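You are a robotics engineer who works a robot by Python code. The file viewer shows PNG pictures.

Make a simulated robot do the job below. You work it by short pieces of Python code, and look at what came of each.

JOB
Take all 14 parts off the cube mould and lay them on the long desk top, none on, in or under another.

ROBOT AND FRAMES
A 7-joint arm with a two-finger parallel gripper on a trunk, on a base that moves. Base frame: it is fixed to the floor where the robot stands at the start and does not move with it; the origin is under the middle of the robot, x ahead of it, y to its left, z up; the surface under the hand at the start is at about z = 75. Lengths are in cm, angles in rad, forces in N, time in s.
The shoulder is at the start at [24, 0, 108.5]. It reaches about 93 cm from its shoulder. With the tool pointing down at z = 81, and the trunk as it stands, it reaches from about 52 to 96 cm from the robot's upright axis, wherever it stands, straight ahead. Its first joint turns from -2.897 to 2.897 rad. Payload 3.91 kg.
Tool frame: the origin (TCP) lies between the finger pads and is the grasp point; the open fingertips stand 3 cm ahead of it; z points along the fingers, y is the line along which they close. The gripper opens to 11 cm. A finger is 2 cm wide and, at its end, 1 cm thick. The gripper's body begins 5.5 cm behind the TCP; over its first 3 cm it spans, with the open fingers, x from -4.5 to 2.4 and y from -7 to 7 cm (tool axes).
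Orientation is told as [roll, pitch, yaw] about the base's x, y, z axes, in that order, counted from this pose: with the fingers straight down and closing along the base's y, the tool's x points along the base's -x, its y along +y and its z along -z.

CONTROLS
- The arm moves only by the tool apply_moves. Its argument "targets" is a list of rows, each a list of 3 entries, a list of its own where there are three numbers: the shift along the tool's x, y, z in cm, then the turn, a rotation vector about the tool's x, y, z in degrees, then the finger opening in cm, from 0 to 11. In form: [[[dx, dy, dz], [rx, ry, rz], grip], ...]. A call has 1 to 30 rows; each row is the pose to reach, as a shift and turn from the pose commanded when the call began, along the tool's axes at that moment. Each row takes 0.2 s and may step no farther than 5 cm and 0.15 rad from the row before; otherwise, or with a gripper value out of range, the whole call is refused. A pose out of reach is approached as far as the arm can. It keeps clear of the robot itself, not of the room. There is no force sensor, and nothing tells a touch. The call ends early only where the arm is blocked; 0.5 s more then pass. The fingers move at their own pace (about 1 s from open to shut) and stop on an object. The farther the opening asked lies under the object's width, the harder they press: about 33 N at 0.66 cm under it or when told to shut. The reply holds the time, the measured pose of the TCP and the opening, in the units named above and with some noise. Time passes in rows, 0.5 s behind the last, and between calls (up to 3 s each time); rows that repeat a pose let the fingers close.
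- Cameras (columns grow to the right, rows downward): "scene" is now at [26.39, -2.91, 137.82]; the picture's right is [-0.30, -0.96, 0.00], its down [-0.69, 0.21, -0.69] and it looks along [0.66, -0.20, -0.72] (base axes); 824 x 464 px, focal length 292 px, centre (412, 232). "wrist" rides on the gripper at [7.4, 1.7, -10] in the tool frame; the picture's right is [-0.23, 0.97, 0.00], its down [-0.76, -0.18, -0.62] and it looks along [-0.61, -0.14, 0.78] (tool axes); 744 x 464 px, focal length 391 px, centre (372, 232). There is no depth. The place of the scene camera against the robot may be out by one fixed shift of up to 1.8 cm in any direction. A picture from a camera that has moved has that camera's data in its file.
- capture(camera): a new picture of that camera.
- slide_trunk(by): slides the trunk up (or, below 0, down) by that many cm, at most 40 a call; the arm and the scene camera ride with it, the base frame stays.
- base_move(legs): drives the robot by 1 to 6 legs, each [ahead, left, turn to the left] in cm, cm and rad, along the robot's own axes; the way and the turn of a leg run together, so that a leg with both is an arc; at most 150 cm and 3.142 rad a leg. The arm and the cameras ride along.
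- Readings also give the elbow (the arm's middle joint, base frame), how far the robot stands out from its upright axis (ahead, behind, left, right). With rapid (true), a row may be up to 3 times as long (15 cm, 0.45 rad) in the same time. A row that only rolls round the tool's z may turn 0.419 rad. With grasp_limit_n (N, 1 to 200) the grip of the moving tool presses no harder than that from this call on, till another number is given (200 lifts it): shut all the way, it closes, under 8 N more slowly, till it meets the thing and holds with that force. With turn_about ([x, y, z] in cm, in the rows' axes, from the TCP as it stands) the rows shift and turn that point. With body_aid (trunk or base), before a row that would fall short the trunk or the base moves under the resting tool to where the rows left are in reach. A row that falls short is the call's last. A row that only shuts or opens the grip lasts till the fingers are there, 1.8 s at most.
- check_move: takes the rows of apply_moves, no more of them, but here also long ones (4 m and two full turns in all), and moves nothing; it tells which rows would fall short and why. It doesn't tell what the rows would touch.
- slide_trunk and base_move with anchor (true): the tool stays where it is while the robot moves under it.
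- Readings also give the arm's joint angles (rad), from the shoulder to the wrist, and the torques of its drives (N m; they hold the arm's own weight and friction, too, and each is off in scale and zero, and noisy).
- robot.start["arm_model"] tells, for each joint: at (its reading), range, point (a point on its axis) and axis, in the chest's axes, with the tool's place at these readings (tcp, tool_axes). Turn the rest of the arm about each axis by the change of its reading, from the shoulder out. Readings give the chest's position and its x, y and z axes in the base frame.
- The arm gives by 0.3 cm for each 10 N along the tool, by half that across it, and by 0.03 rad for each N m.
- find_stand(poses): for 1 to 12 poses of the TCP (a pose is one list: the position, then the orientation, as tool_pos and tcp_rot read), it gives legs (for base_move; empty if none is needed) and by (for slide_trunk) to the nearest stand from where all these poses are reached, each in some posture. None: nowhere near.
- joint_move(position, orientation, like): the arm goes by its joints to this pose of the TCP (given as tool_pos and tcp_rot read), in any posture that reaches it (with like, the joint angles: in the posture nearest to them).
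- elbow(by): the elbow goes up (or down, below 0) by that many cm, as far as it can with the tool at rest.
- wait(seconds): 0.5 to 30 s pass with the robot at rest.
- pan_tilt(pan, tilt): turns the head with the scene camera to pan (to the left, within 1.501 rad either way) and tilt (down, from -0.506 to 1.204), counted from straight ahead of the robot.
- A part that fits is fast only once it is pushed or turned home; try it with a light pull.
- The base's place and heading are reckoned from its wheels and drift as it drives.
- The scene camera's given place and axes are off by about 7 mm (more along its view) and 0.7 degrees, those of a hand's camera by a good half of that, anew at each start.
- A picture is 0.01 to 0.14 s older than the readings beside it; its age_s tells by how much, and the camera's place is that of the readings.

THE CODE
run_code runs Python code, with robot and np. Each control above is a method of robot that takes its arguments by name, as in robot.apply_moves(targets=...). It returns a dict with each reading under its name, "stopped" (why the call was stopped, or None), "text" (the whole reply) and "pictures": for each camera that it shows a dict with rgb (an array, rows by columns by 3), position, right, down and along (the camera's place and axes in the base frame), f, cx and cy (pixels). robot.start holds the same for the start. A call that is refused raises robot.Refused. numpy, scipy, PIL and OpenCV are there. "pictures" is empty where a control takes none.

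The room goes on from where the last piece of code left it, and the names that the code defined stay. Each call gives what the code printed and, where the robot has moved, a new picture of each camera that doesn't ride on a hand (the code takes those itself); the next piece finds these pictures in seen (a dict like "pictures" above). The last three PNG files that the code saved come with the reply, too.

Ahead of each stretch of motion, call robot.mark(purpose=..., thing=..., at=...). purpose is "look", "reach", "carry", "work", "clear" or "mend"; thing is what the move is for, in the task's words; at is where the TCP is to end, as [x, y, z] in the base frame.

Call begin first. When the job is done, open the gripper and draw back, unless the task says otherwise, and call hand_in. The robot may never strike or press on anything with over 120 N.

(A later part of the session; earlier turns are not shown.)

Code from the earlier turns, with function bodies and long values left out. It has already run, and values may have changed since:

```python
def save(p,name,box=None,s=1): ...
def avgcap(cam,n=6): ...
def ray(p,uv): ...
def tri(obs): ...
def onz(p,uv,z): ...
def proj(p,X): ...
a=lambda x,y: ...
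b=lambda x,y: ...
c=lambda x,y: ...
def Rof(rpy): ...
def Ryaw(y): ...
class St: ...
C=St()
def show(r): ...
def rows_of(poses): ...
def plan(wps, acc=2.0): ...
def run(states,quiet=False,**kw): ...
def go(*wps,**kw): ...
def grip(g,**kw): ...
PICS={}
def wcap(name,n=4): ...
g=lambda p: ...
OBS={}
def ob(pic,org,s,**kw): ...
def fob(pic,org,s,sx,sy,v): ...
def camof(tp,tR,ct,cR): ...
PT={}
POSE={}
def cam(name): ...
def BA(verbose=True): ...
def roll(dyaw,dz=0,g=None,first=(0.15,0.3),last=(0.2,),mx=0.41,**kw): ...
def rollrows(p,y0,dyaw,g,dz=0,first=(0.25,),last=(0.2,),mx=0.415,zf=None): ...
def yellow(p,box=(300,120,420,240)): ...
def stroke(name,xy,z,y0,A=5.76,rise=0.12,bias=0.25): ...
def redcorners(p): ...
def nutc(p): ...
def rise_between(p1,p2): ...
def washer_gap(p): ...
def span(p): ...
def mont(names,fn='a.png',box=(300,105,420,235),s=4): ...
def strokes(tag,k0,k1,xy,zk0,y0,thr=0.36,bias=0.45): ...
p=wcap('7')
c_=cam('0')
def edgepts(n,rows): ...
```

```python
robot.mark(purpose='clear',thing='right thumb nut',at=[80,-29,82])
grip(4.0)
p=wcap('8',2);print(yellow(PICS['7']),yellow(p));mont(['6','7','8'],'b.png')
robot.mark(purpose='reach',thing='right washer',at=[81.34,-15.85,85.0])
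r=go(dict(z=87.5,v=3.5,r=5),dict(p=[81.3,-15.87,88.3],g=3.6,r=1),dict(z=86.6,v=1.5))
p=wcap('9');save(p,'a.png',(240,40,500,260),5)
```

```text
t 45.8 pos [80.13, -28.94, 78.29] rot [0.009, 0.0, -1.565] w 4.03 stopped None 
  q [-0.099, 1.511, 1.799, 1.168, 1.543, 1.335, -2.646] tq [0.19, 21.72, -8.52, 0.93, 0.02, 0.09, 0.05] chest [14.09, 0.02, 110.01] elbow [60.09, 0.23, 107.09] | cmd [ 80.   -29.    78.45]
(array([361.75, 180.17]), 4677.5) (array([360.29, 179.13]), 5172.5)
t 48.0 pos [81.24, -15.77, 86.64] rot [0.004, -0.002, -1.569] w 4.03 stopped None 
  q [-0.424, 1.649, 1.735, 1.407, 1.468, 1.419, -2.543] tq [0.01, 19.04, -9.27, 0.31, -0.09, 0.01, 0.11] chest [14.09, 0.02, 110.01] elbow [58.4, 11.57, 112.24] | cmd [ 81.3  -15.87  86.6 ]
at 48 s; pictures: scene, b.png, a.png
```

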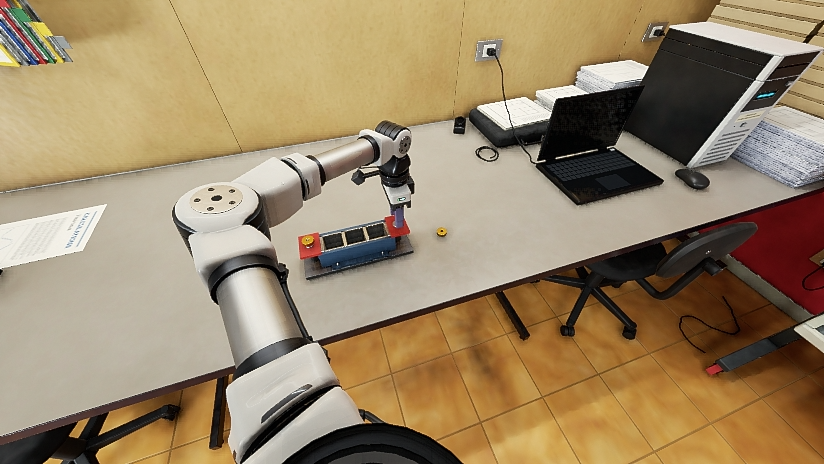

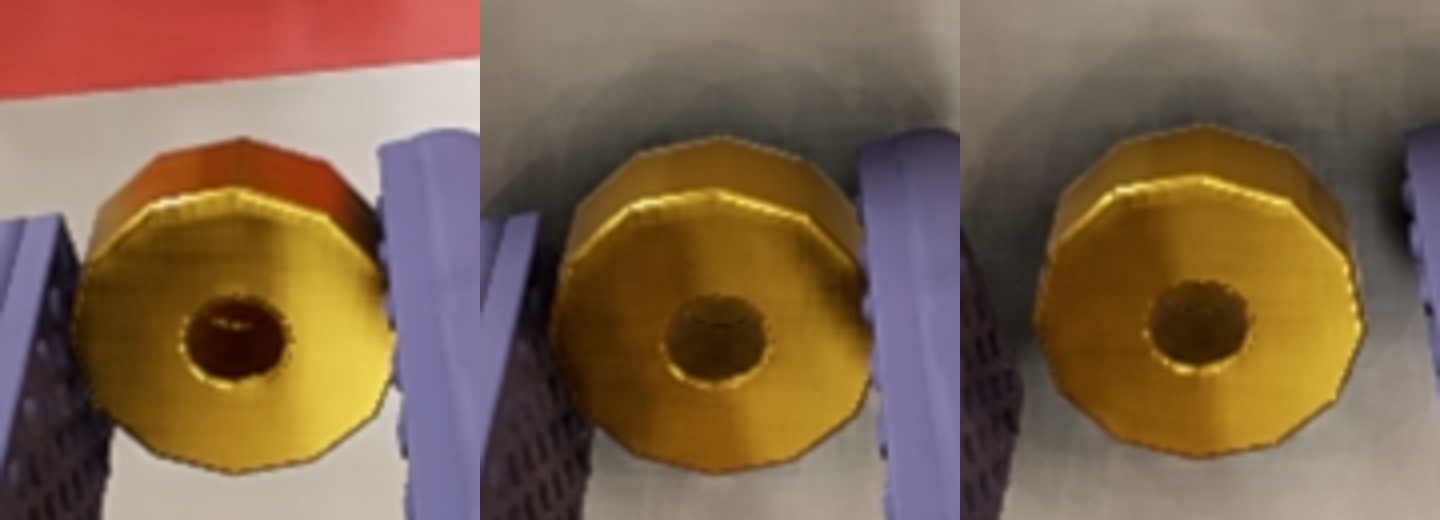

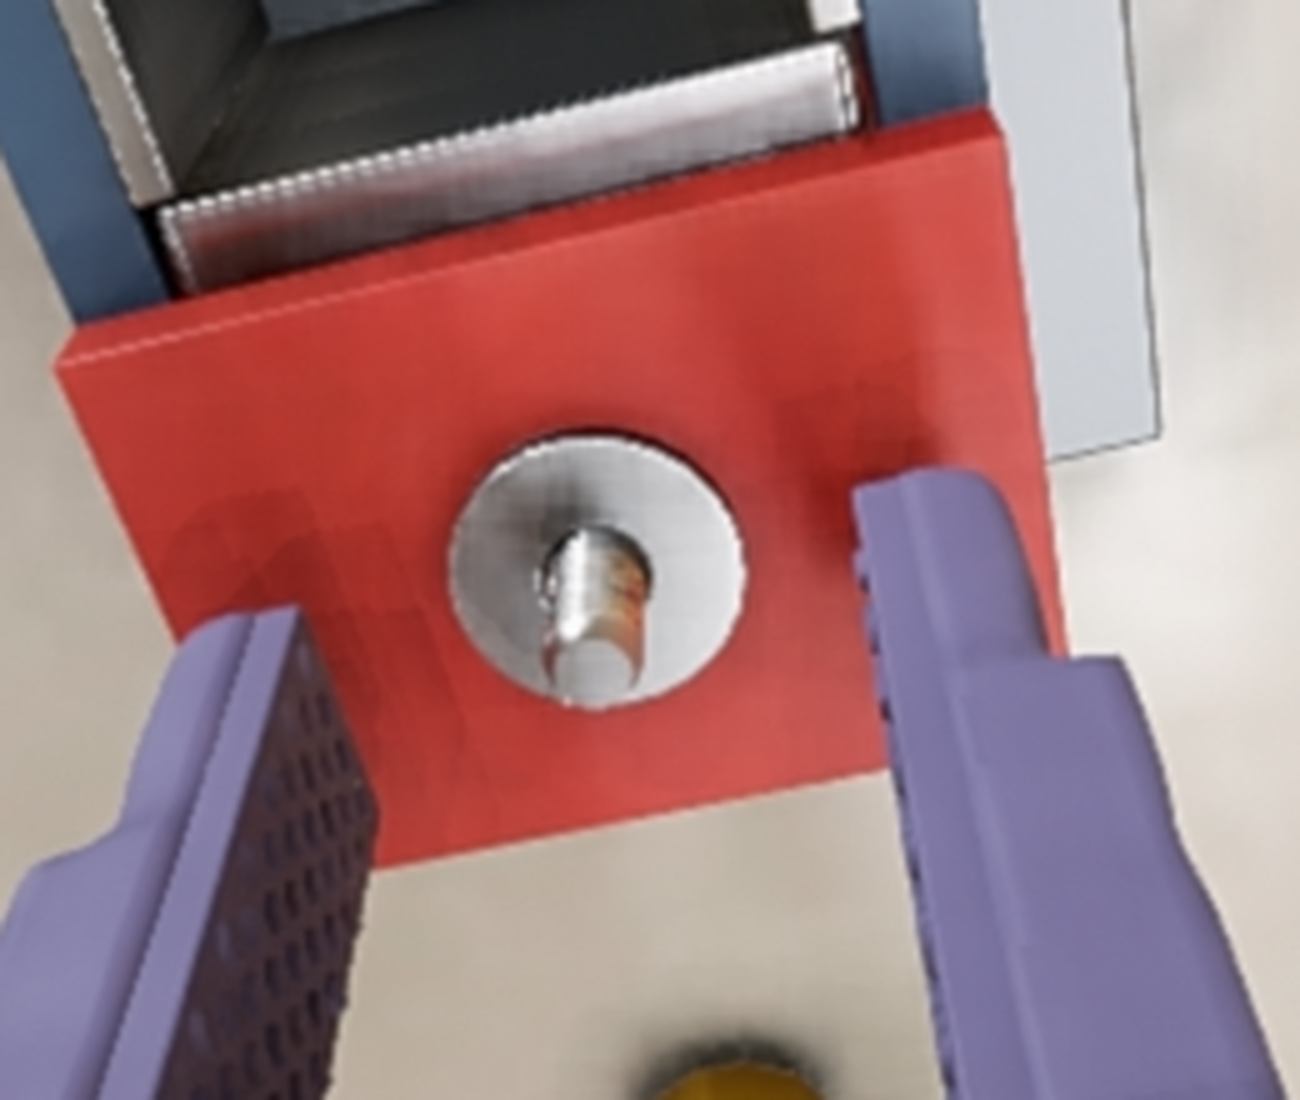

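```python
ob('9',(240,40),5,cA_ni=(54,367),cA_fi=(1004,136),bA_f=(1161,437),stud=(592,673))
fob('9',(240,40),5,1,-1,(297,604));fob('9',(240,40),5,-1,-1,(379,819));fob('9',(240,40),5,1,1,(853,488))
BA();print(POSE['9'][0],PICS['9']['meas'])
c_=cam('9')
def fitcirc(P):
    P=np.array(P)[:,:2];s=np.linalg.lstsq(np.c_[2*P,np.ones(len(P))],(P**2).sum(1),rcond=None)[0];return s[:2],np.sqrt(s[2]+s[0]**2+s[1]**2)
for z in (82.2,82.3):
    print(fitcirc([onz(c_,(240+u/5,40+v/5),z) for u,v in [(450,570),(597,434),(746,572),(600,708),(492,474),(702,474),(704,667),(494,667)]]))
```

```text
cam dt [-0.13  0.39 -0.09] [0.04 0.03 0.09] drot deg [-0.01  0.04 -0.31] finger [0.99 3.01 0.09] cost 34.2 101
cA_no [ 77.64 -18.44  82.01] [0.02 0.03 0.1 ] [0.2, 0.2, 0.7, 0.2, 0.2, 0.4]
cA_ni [ 77.57 -13.25  82.02] [0.03 0.03 0.1 ] [0.3, 0.4, 0.3, 0.7, 0.6, 0.1]
cA_fo [ 85.02 -18.33  82.04] [0.04 0.05 0.12] [0.1, 0.2, 0.3, 0.1, 0.1, 0.1]
bA_n [ 75.77 -18.69  76.24] [0.03 0.04 0.12] [0.1, 0.5, 0.6, 0.1, 0.6]
footA [ 75.91 -11.73  76.85] [0.03 0.03 0.11] [0.2, 0.3, 1.0, 0.7]
wallbotA [ 77.54 -14.18  76.48] [0.04 0.03 0.14] [0.3, 0.1, 0.1]
p2_nA [78.56 -7.45 81.02] [0.13 0.06 0.3 ] [0.4, 0.2]
p2_nB [78.42 -6.78 81.31] [0.13 0.06 0.3 ] [0.2, 0.1]
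p2_fA [84.01 -7.4  81.13] [0.29 0.08 0.46] [0.5, 0.3]
p2_fB [83.66 -6.76 81.62] [0.28 0.09 0.44] [0.4, 0.2]
cA_fi [ 84.94 -13.16  82.05] [0.03 0.03 0.1 ] [0.3, 0.3, 0.2, 0.2, 0.2, 0.1, 0.2]
bA_f [ 86.93 -18.61  76.11] [0.05 0.04 0.13] [0.2, 0.2, 0.3, 0.2]
stud [ 81.3  -15.8   83.83] [0.03 0.03 0.1 ] [0.6, 0.2, 0.3, 0.1, 0.1, 0.7]
[ 81.35 -15.83  86.65] (array([ 81.24, -15.77,  86.64]), array([ 0.  , -0.  , -1.57]))
(array([ 81.28, -15.85]), np.float64(1.2300113420482848))
(array([ 81.29, -15.79]), np.float64(1.2215509986616517))
at 48 s; pictures: none, as the robot has not moved
```

```python
C.g=3.3
r=go(dict(z=85.4,v=1.0,r=0.1),dict(z=84.9,v=0.3))
p=wcap('10',2);save(p,'a.png',(280,100,440,240),7)
r=grip(0,grasp_limit_n=14)
p=wcap('11',2);save(p,'b.png',(280,100,440,240),7)
```

```text
t 49.0 pos [81.4, -16.0, 85.18] rot [0.004, 0.0, -1.569] w 3.27 stopped None 
  q [-0.417, 1.628, 1.752, 1.398, 1.484, 1.4, -2.543] tq [0.55, 17.27, -7.28, 1.33, -0.33, 0.07, 0.11] chest [14.06, 0.03, 110.02] elbow [58.42, 11.31, 111.48] | cmd [ 81.3  -15.87  84.9 ]
t 50.2 pos [81.16, -15.91, 85.12] rot [-0.001, 0.0, -1.567] w 2.22 stopped None 
  q [-0.417, 1.628, 1.754, 1.4, 1.482, 1.401, -2.543] tq [0.28, 17.16, -7.02, 0.72, 0.07, -0.05, 0.08] chest [13.94, -0.0, 109.96] elbow [58.42, 11.31, 111.48] | cmd [ 81.3  -15.87  84.9 ]
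at 50 s; pictures: scene, a.png, b.png
```

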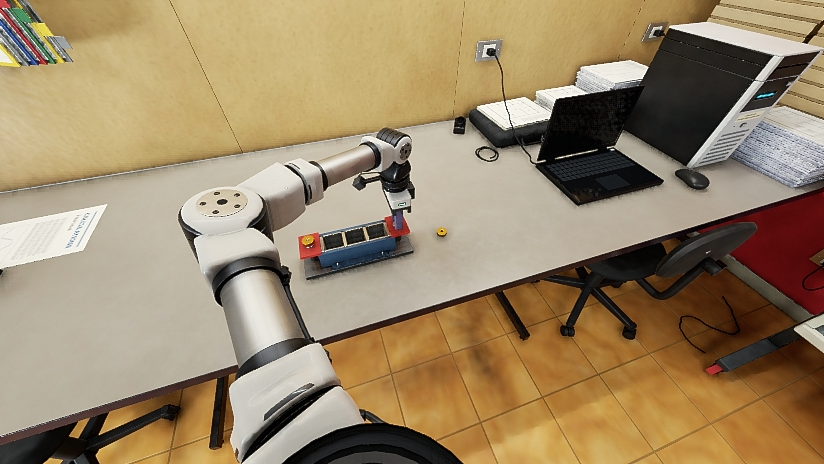

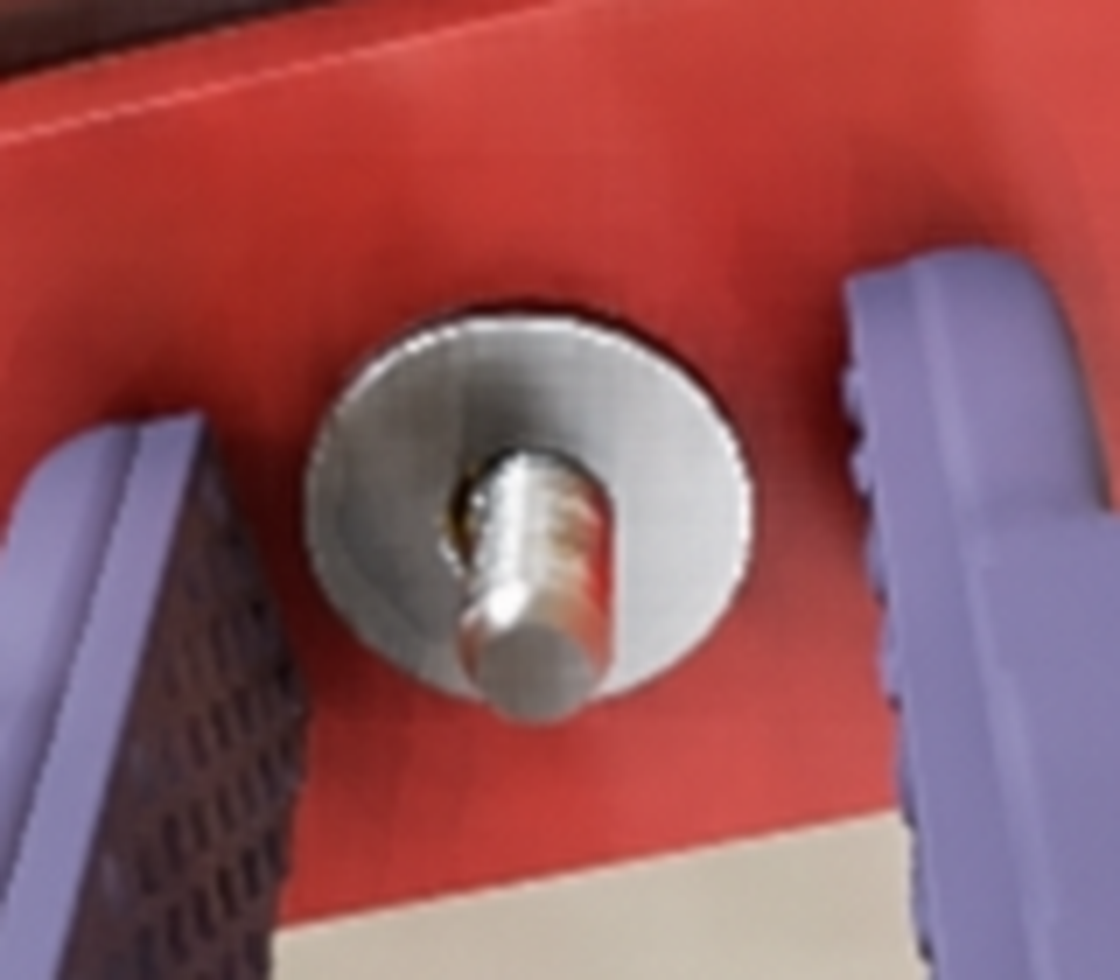

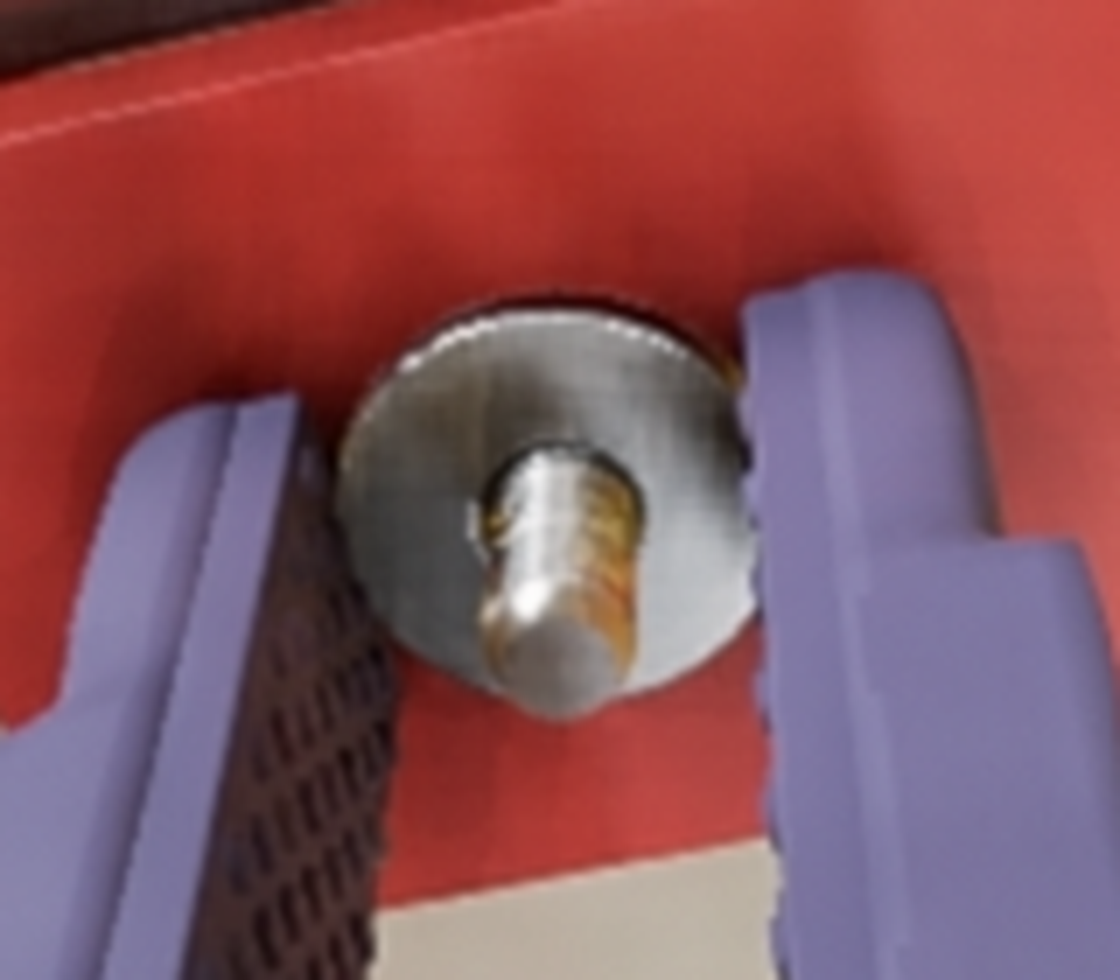

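```python
robot.mark(purpose='carry',thing='right washer',at=[73,-29,77.9])
r=go(dict(p=[81.25,-15.86,87.0],v=0.55,r=0.2),dict(z=88.2,v=1.5))
p=wcap('12',2);save(p,'a.png',(280,80,440,220),7)
```

```text
t 51.6 pos [81.23, -15.84, 88.18] rot [0.001, 0.0, -1.567] w 2.22 stopped None 
  q [-0.428, 1.665, 1.705, 1.412, 1.457, 1.452, -2.545] tq [0.13, 19.82, -9.1, 0.1, -0.03, 0.18, 0.08] chest [13.98, 0.01, 109.68] elbow [58.25, 11.36, 112.84] | cmd [ 81.25 -15.86  88.2 ]
at 52 s; pictures: scene, a.png
```

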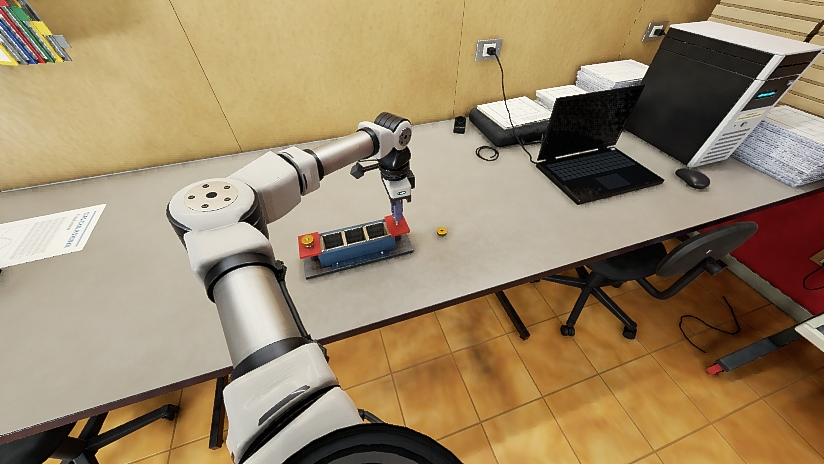

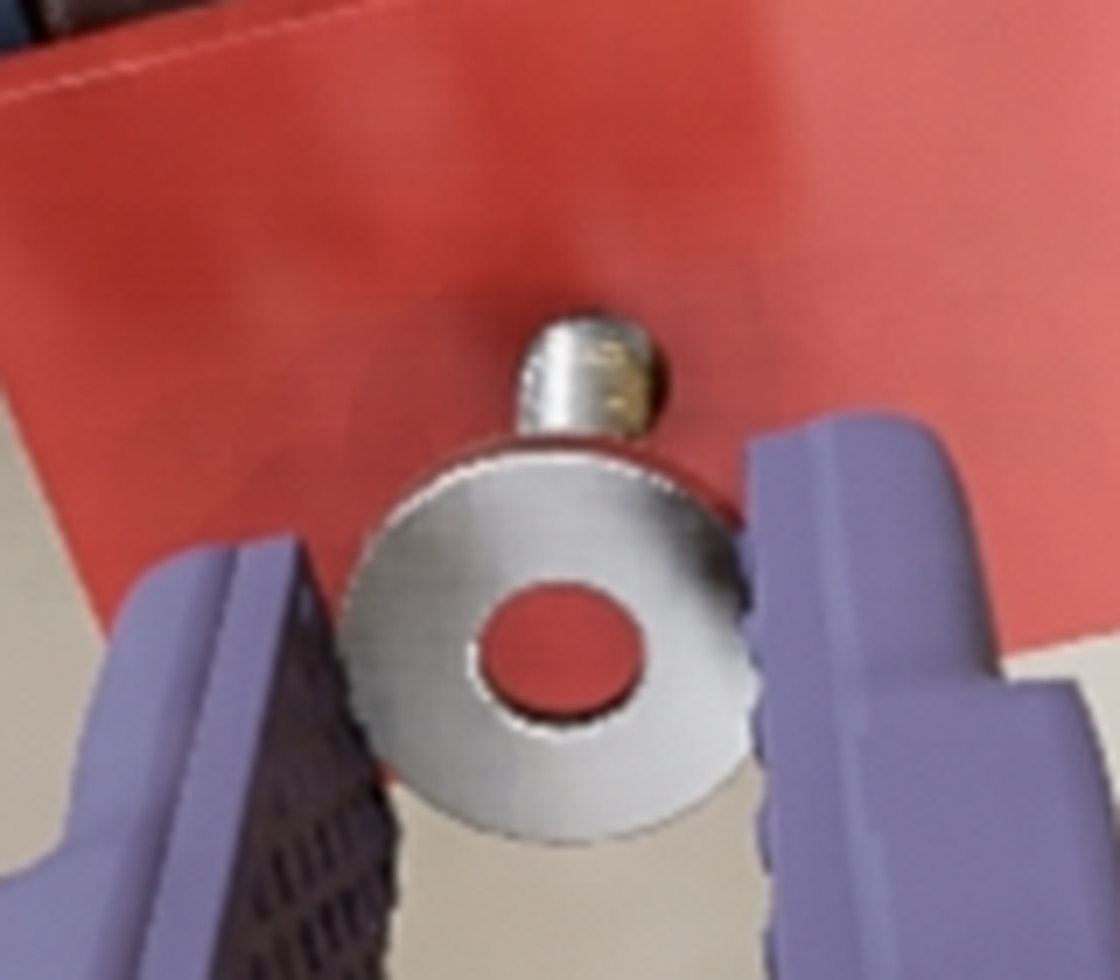

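```python
r=go(dict(p=[78.5,-21.5,88.2],r=3),dict(p=[73,-29,83],r=3),dict(z=79.0,v=3,r=0.4),dict(z=77.95,v=0.5))
p=wcap('13',2)
```

```text
t 53.5 pos [73.01, -28.87, 78.09] rot [-0.001, 0.0, -1.567] w 2.22 stopped None 
  q [-0.192, 1.541, 1.827, 1.477, 1.578, 1.312, -2.862] tq [0.24, 18.77, -8.58, 1.01, -0.03, -0.06, 0.07] chest [13.98, 0.01, 109.69] elbow [59.92, 3.36, 107.67] | cmd [ 73.   -29.    77.95]
at 53 s; pictures: scene
```

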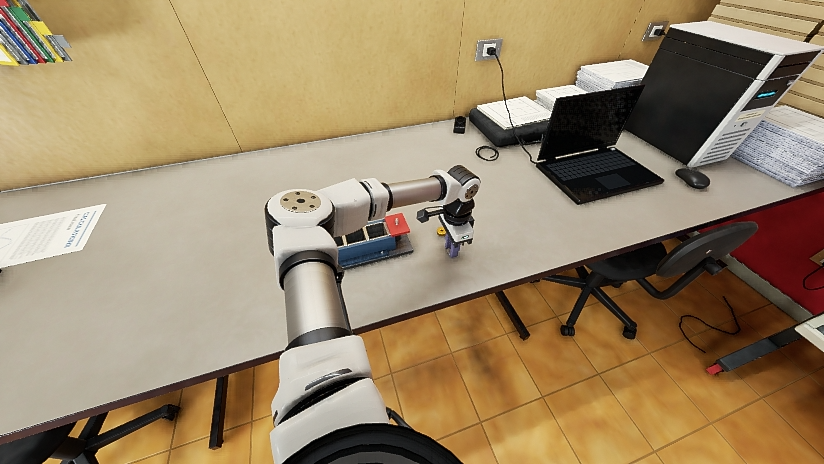

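```python
robot.mark(purpose='clear',thing='right washer',at=[73,-29,82])
grip(3.4,quiet=True)
robot.mark(purpose='reach',thing='right clamp plate',at=[81.3,-15.8,84.1])
r=go(dict(z=80.5,v=3,r=0.5),dict(z=87.0,g=6.0,r=4),dict(p=[81.3,-15.85,88.6],g=9.0,r=1.5),dict(z=86.3,v=1.8))
p=wcap('14');save(p,'a.png',None,2)
```

```text
t 56.3 pos [81.24, -15.91, 86.01] rot [0.003, -0.001, -1.57] w 9.04 stopped None 
  q [-0.424, 1.637, 1.733, 1.408, 1.478, 1.419, -2.543] tq [0.61, 19.5, -8.97, 0.89, 0.13, -0.06, -0.01] chest [13.98, 0.01, 109.64] elbow [58.14, 11.71, 111.73] | cmd [ 81.3  -15.85  86.3 ]
at 56 s; pictures: scene, a.png
```

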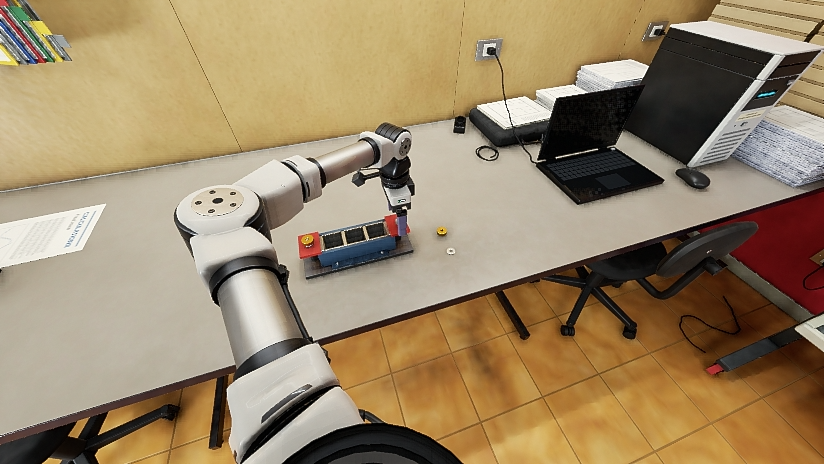

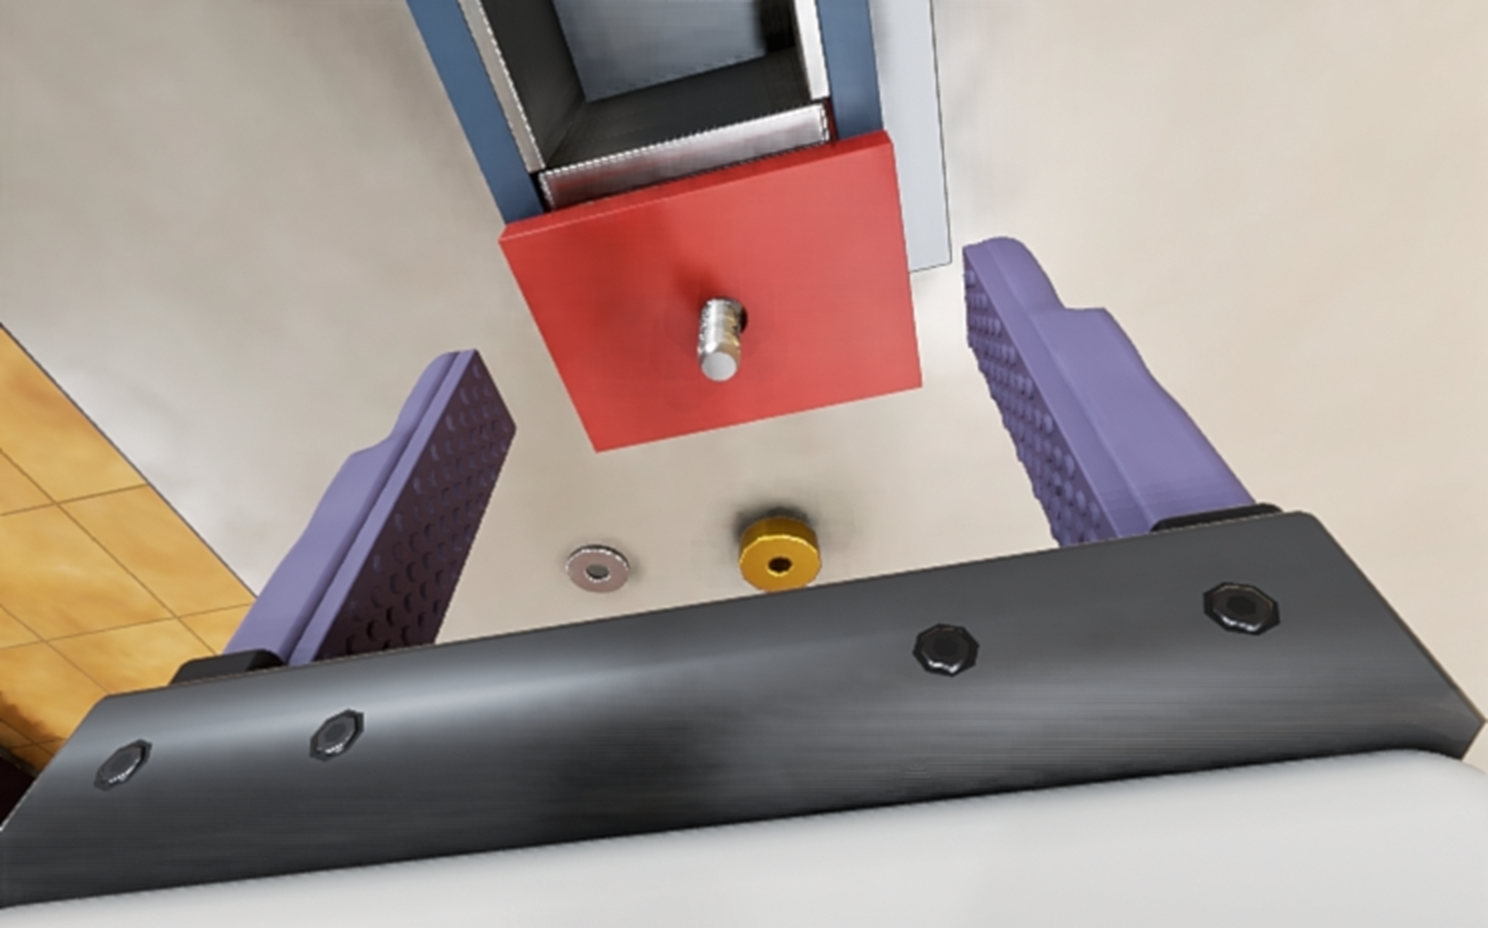

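```python
r=go(dict(p=[81.33,-15.83,84.5],yaw=4.72,v=1.2))
r=grip(0,grasp_limit_n=25)
robot.mark(purpose='carry',thing='right clamp plate',at=[78,-38,78.1])
r=go(dict(z=87.0,v=0.8,r=0.2),dict(z=88.6,v=2))
p=wcap('15',2);save(p,'a.png',None,2);S=robot.capture(camera='scene')['pictures']['scene'];save(S,'b.png',(350,170,470,270),9)
```

```text
t 56.9 pos [81.24, -15.78, 84.38] rot [0.003, -0.003, -1.561] w 9.04 stopped None 
  q [-0.421, 1.616, 1.752, 1.403, 1.496, 1.398, -2.553] tq [-0.05, 19.55, -9.1, 0.63, 0.09, 0.0, 0.06] chest [14.0, 0.01, 109.63] elbow [58.04, 11.63, 111.04] | cmd [ 81.33 -15.83  84.5 ]
t 58.1 pos [81.24, -15.77, 84.37] rot [0.003, -0.003, -1.561] w 7.39 stopped None 
  q [-0.421, 1.616, 1.752, 1.403, 1.496, 1.396, -2.553] tq [-0.05, 19.37, -9.3, 0.59, -0.05, 0.07, 0.08] chest [13.99, 0.01, 109.64] elbow [58.04, 11.63, 111.04] | cmd [ 81.33 -15.83  84.5 ]
t 59.5 pos [81.45, -15.9, 88.52] rot [0.001, -0.003, -1.561] w 7.39 stopped None 
  q [-0.426, 1.674, 1.707, 1.405, 1.447, 1.452, -2.546] tq [0.32, 20.83, -9.97, -0.02, 0.04, 0.04, 0.07] chest [14.01, 0.0, 109.63] elbow [58.15, 11.63, 113.0] | cmd [ 81.33 -15.83  88.6 ]
at 60 s; pictures: scene, a.png, b.png
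```

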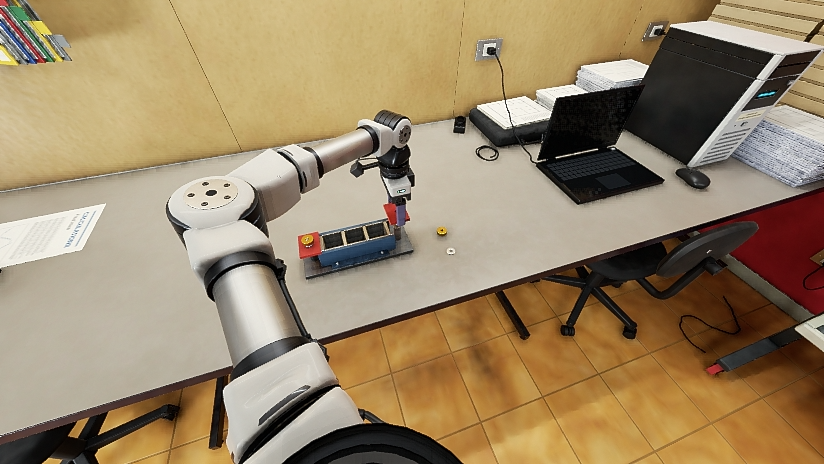

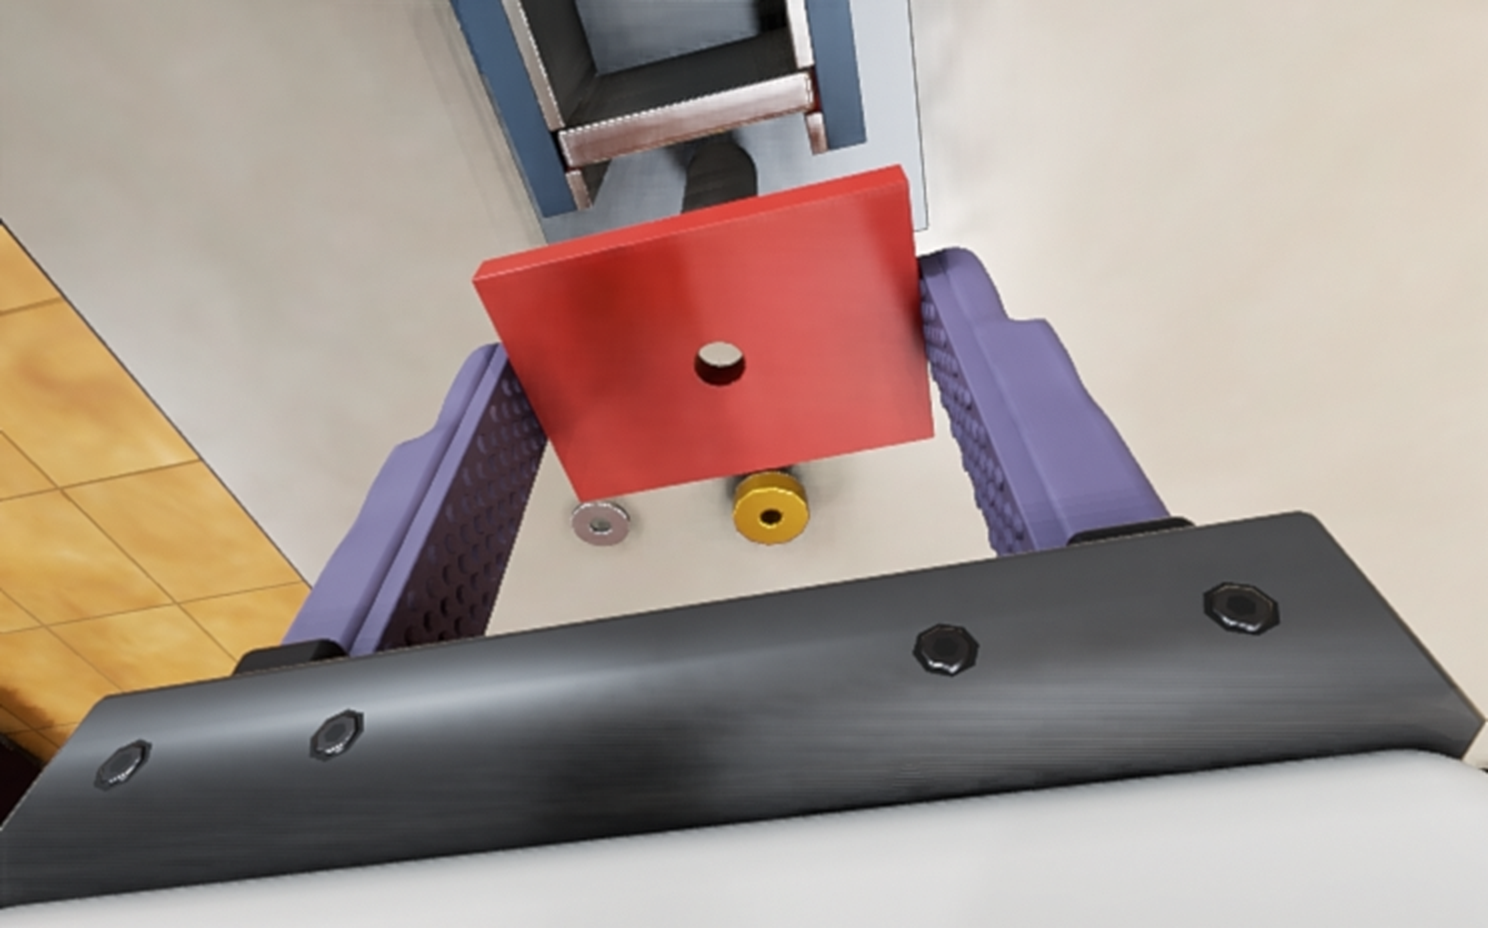

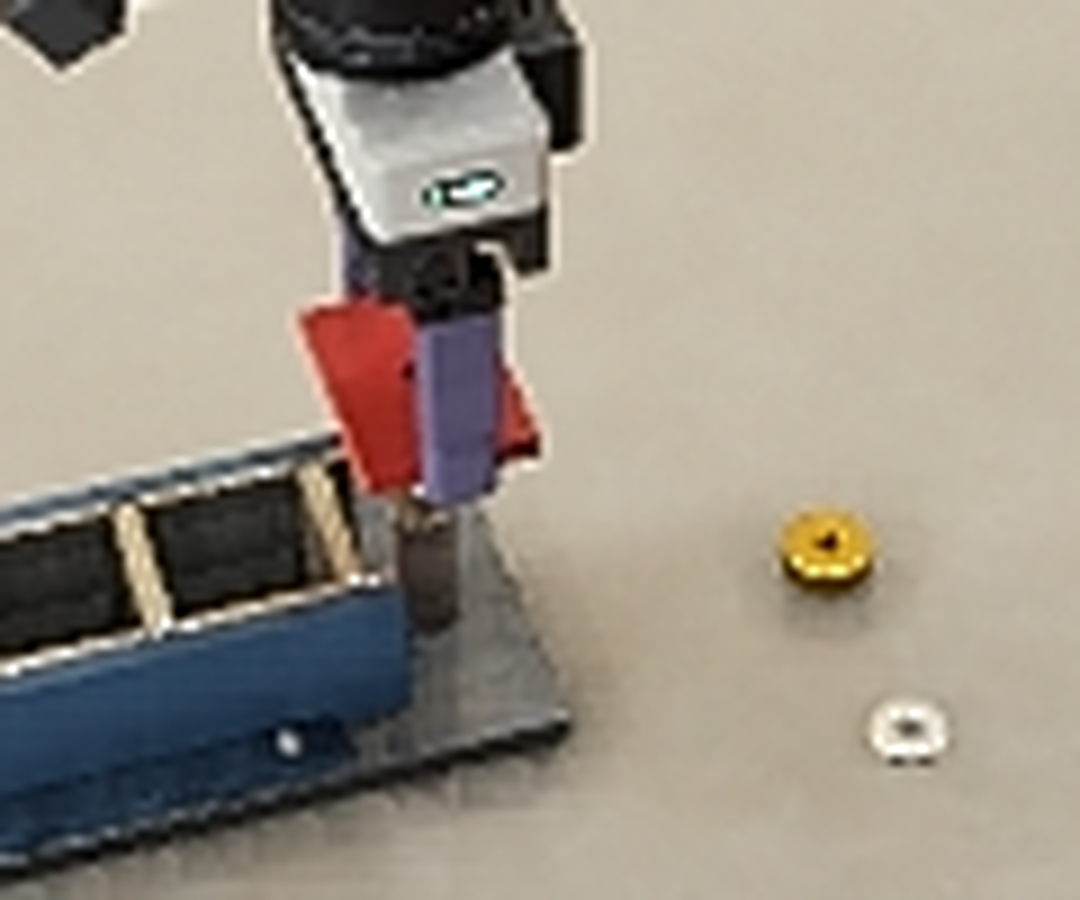

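```python
r=go(dict(p=[80,-27,88.4],r=5),dict(p=[78,-37.5,84],r=3.5),dict(z=79.2,v=3,r=0.4),dict(z=78.08,v=0.5))
robot.mark(purpose='clear',thing='right clamp plate',at=[78,-37.5,82])
grip(8.8,quiet=True)
robot.mark(purpose='reach',thing='right spacer sleeve',at=[81.3,-15.8,82])
r=go(dict(z=80.5,v=3,r=0.5),dict(z=86.0,r=4),dict(p=[81.3,-15.85,89],g=4.0,r=1.5),dict(z=87.3,v=1.8))
p=wcap('16');save(p,'a.png',None,2);save(p,'b.png',(260,0,480,200),6)
```

```text
t 61.9 pos [78.02, -37.59, 78.11] rot [0.002, -0.003, -1.56] w 7.39 stopped None 
  q [0.119, 1.499, 1.794, 0.99, 1.508, 1.342, -2.691] tq [0.12, 22.41, -8.12, 0.05, 0.14, 0.27, 0.17] chest [13.99, 0.0, 109.64] elbow [59.11, -7.85, 105.93] | cmd [ 78.   -37.5   78.08]
t 65.0 pos [81.36, -15.59, 87.2] rot [0.005, 0.001, -1.563] w 3.96 stopped None 
  q [-0.429, 1.66, 1.731, 1.414, 1.463, 1.426, -2.548] tq [0.47, 20.03, -9.21, 0.16, 0.01, 0.1, 0.03] chest [13.97, 0.12, 109.78] elbow [58.11, 11.84, 112.53] | cmd [ 81.3  -15.85  87.3 ]
at 65 s; pictures: scene, a.png, b.png
```

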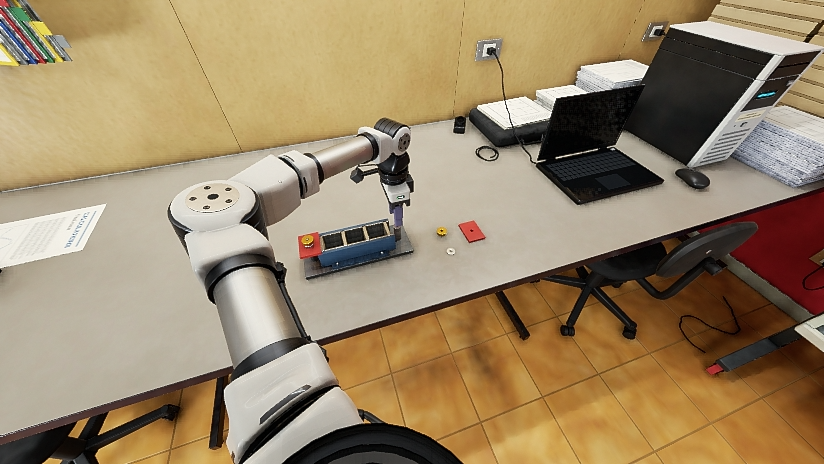

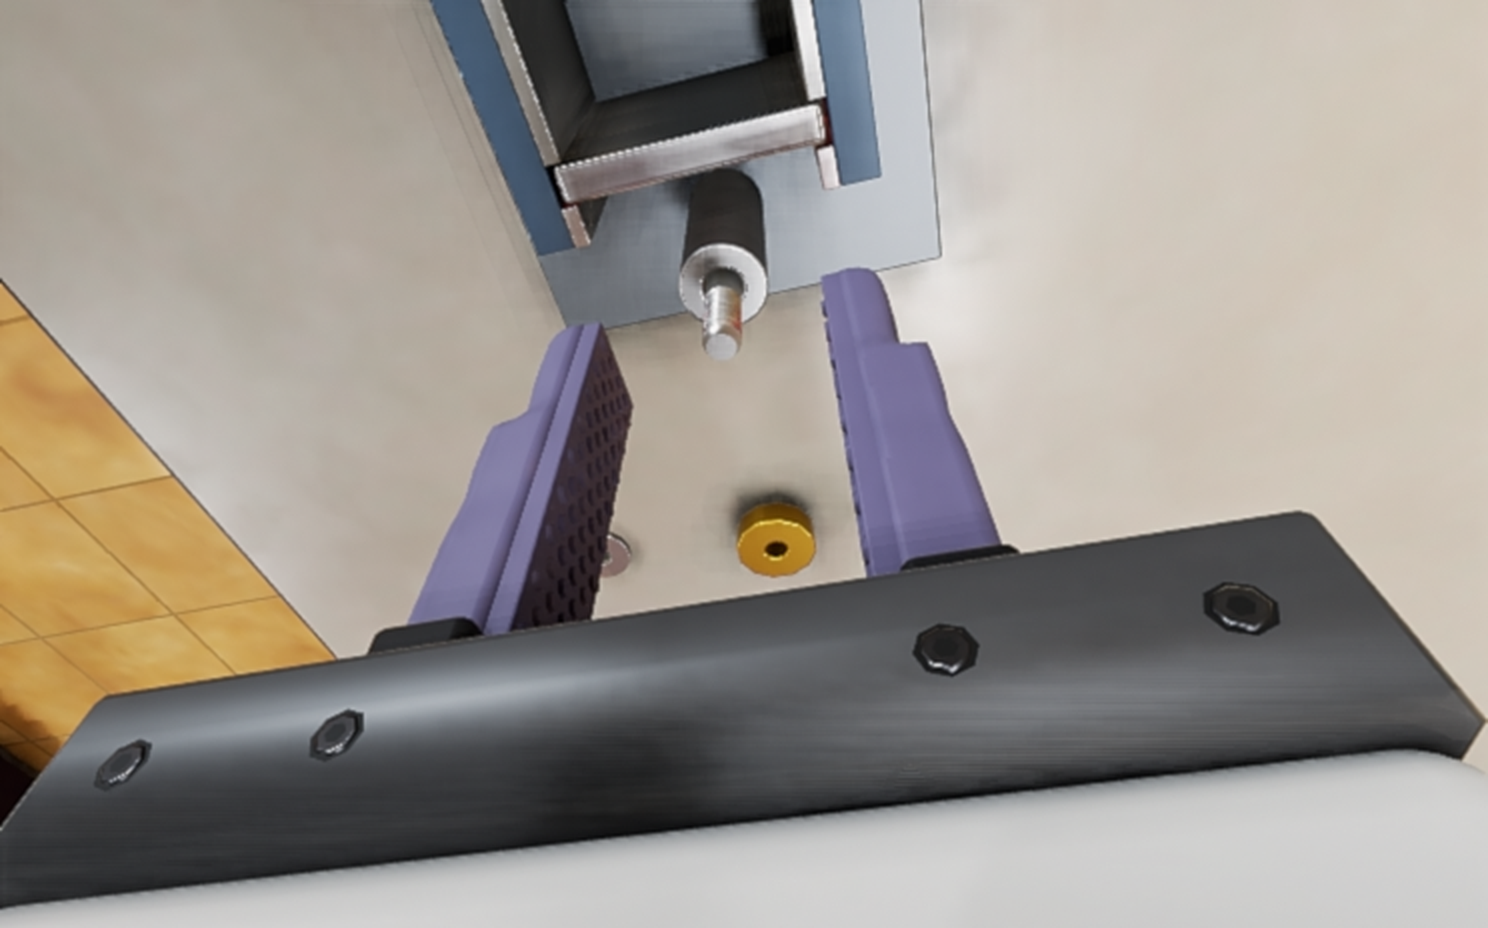

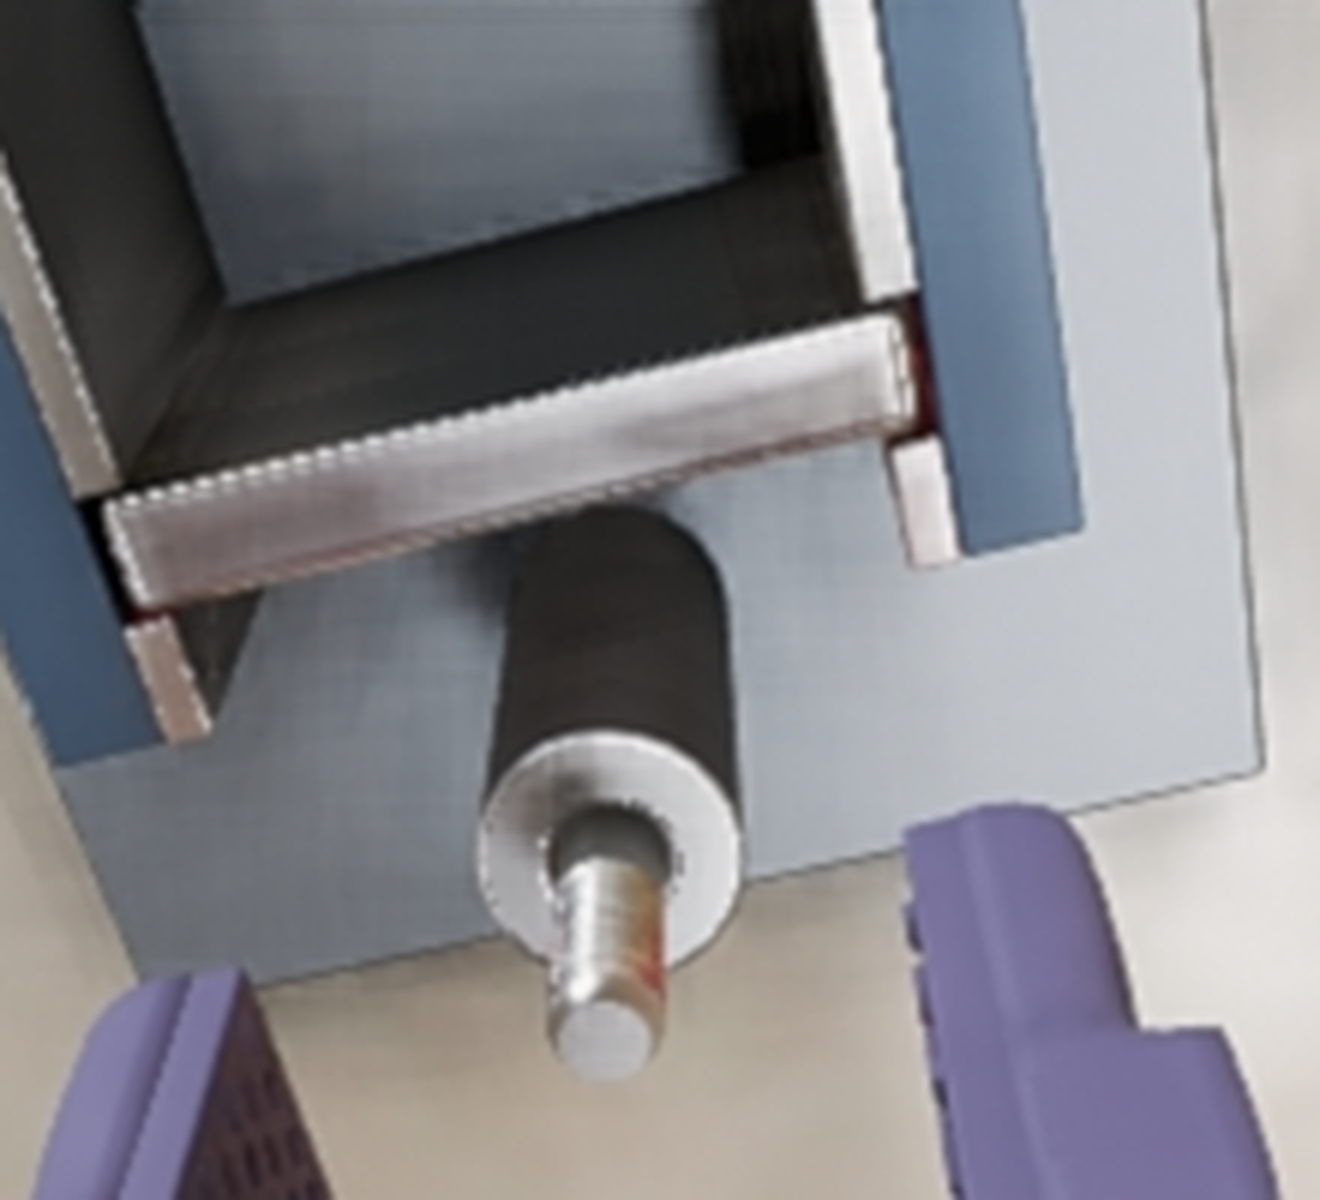

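```python
ob('16',(260,0),6,stud=(604,1040),bA_f=(1265,767));ob('16',(0,0),2,bA_n=(566,331))
del OBS['bA_n']['16']
BA(False);print(POSE['16'][0],PT['stud'])
c_=cam('16');f=lambda u,v,z=81.2:onz(c_,(260+u/6,v/6),z)
print('sleeve',fitcirc([f(*v) for v in [(477,855),(608,730),(745,852),(515,768),(705,768),(710,937),(515,940)]]))
print('plate1',[f(*v)[:2] for v in [(103,503),(903,312),(917,420),(140,612)]])
print('near wall',[f(*v)[:2] for v in [(55,768),(170,743),(212,733)]],'far wall',[f(*v)[:2] for v in [(1085,527),(962,557),(915,568)]])
r=go(dict(p=[81.3,-15.87,81.6],v=2.2))
r=grip(0,grasp_limit_n=18)
robot.mark(purpose='carry',thing='right spacer sleeve',at=[70,-36,80.3])
r=go(dict(z=89.3,v=1.5,r=0.2),dict(z=90.5,v=2))
p=wcap('17',2);save(p,'a.png',None,2)
```

```text
cam dt [-0.13  0.39 -0.09] [0.04 0.03 0.09] drot deg [-0.02  0.04 -0.31] finger [0.99 3.01 0.09] cost 35.0 105
[ 81.35 -15.59  87.19] [ 81.3  -15.8   83.84]
sleeve (array([ 81.3 , -15.79]), np.float64(0.990599040760075))
plate1 [array([ 78.56, -12.54]), array([ 84.  , -12.51]), array([ 83.99, -13.19]), array([ 78.55, -13.29])]
near wall [array([ 77.55, -14.24]), array([ 78.42, -14.24]), array([ 78.74, -14.23])] far wall [array([ 85.  , -14.12]), array([ 84.16, -14.14]), array([ 83.83, -14.15])]
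t 66.3 pos [81.3, -15.91, 81.46] rot [0.005, 0.001, -1.563] w 3.96 stopped None 
  q [-0.408, 1.585, 1.794, 1.386, 1.52, 1.353, -2.55] tq [-0.45, 19.88, -9.07, 1.01, 0.06, 0.01, -0.01] chest [13.97, 0.11, 109.78] elbow [58.46, 10.94, 109.49] | cmd [ 81.3  -15.87  81.6 ]
t 67.8 pos [81.28, -15.92, 81.45] rot [0.005, 0.001, -1.563] w 1.9 stopped None 
  q [-0.408, 1.585, 1.794, 1.388, 1.52, 1.353, -2.55] tq [-0.29, 19.94, -9.27, 0.77, 0.04, 0.05, 0.08] chest [13.97, 0.11, 109.78] elbow [58.46, 10.94, 109.49] | cmd [ 81.3  -15.87  81.6 ]
t 69.6 pos [81.25, -15.57, 90.63] rot [0.005, 0.001, -1.563] w 1.9 stopped None 
  q [-0.433, 1.698, 1.682, 1.414, 1.433, 1.478, -2.546] tq [0.42, 19.99, -9.83, 0.09, -0.01, 0.12, 0.08] chest [14.07, -0.02, 109.77] elbow [57.79, 11.82, 113.95] | cmd [ 81.3  -15.87  90.5 ]
at 70 s; pictures: scene, a.png
```

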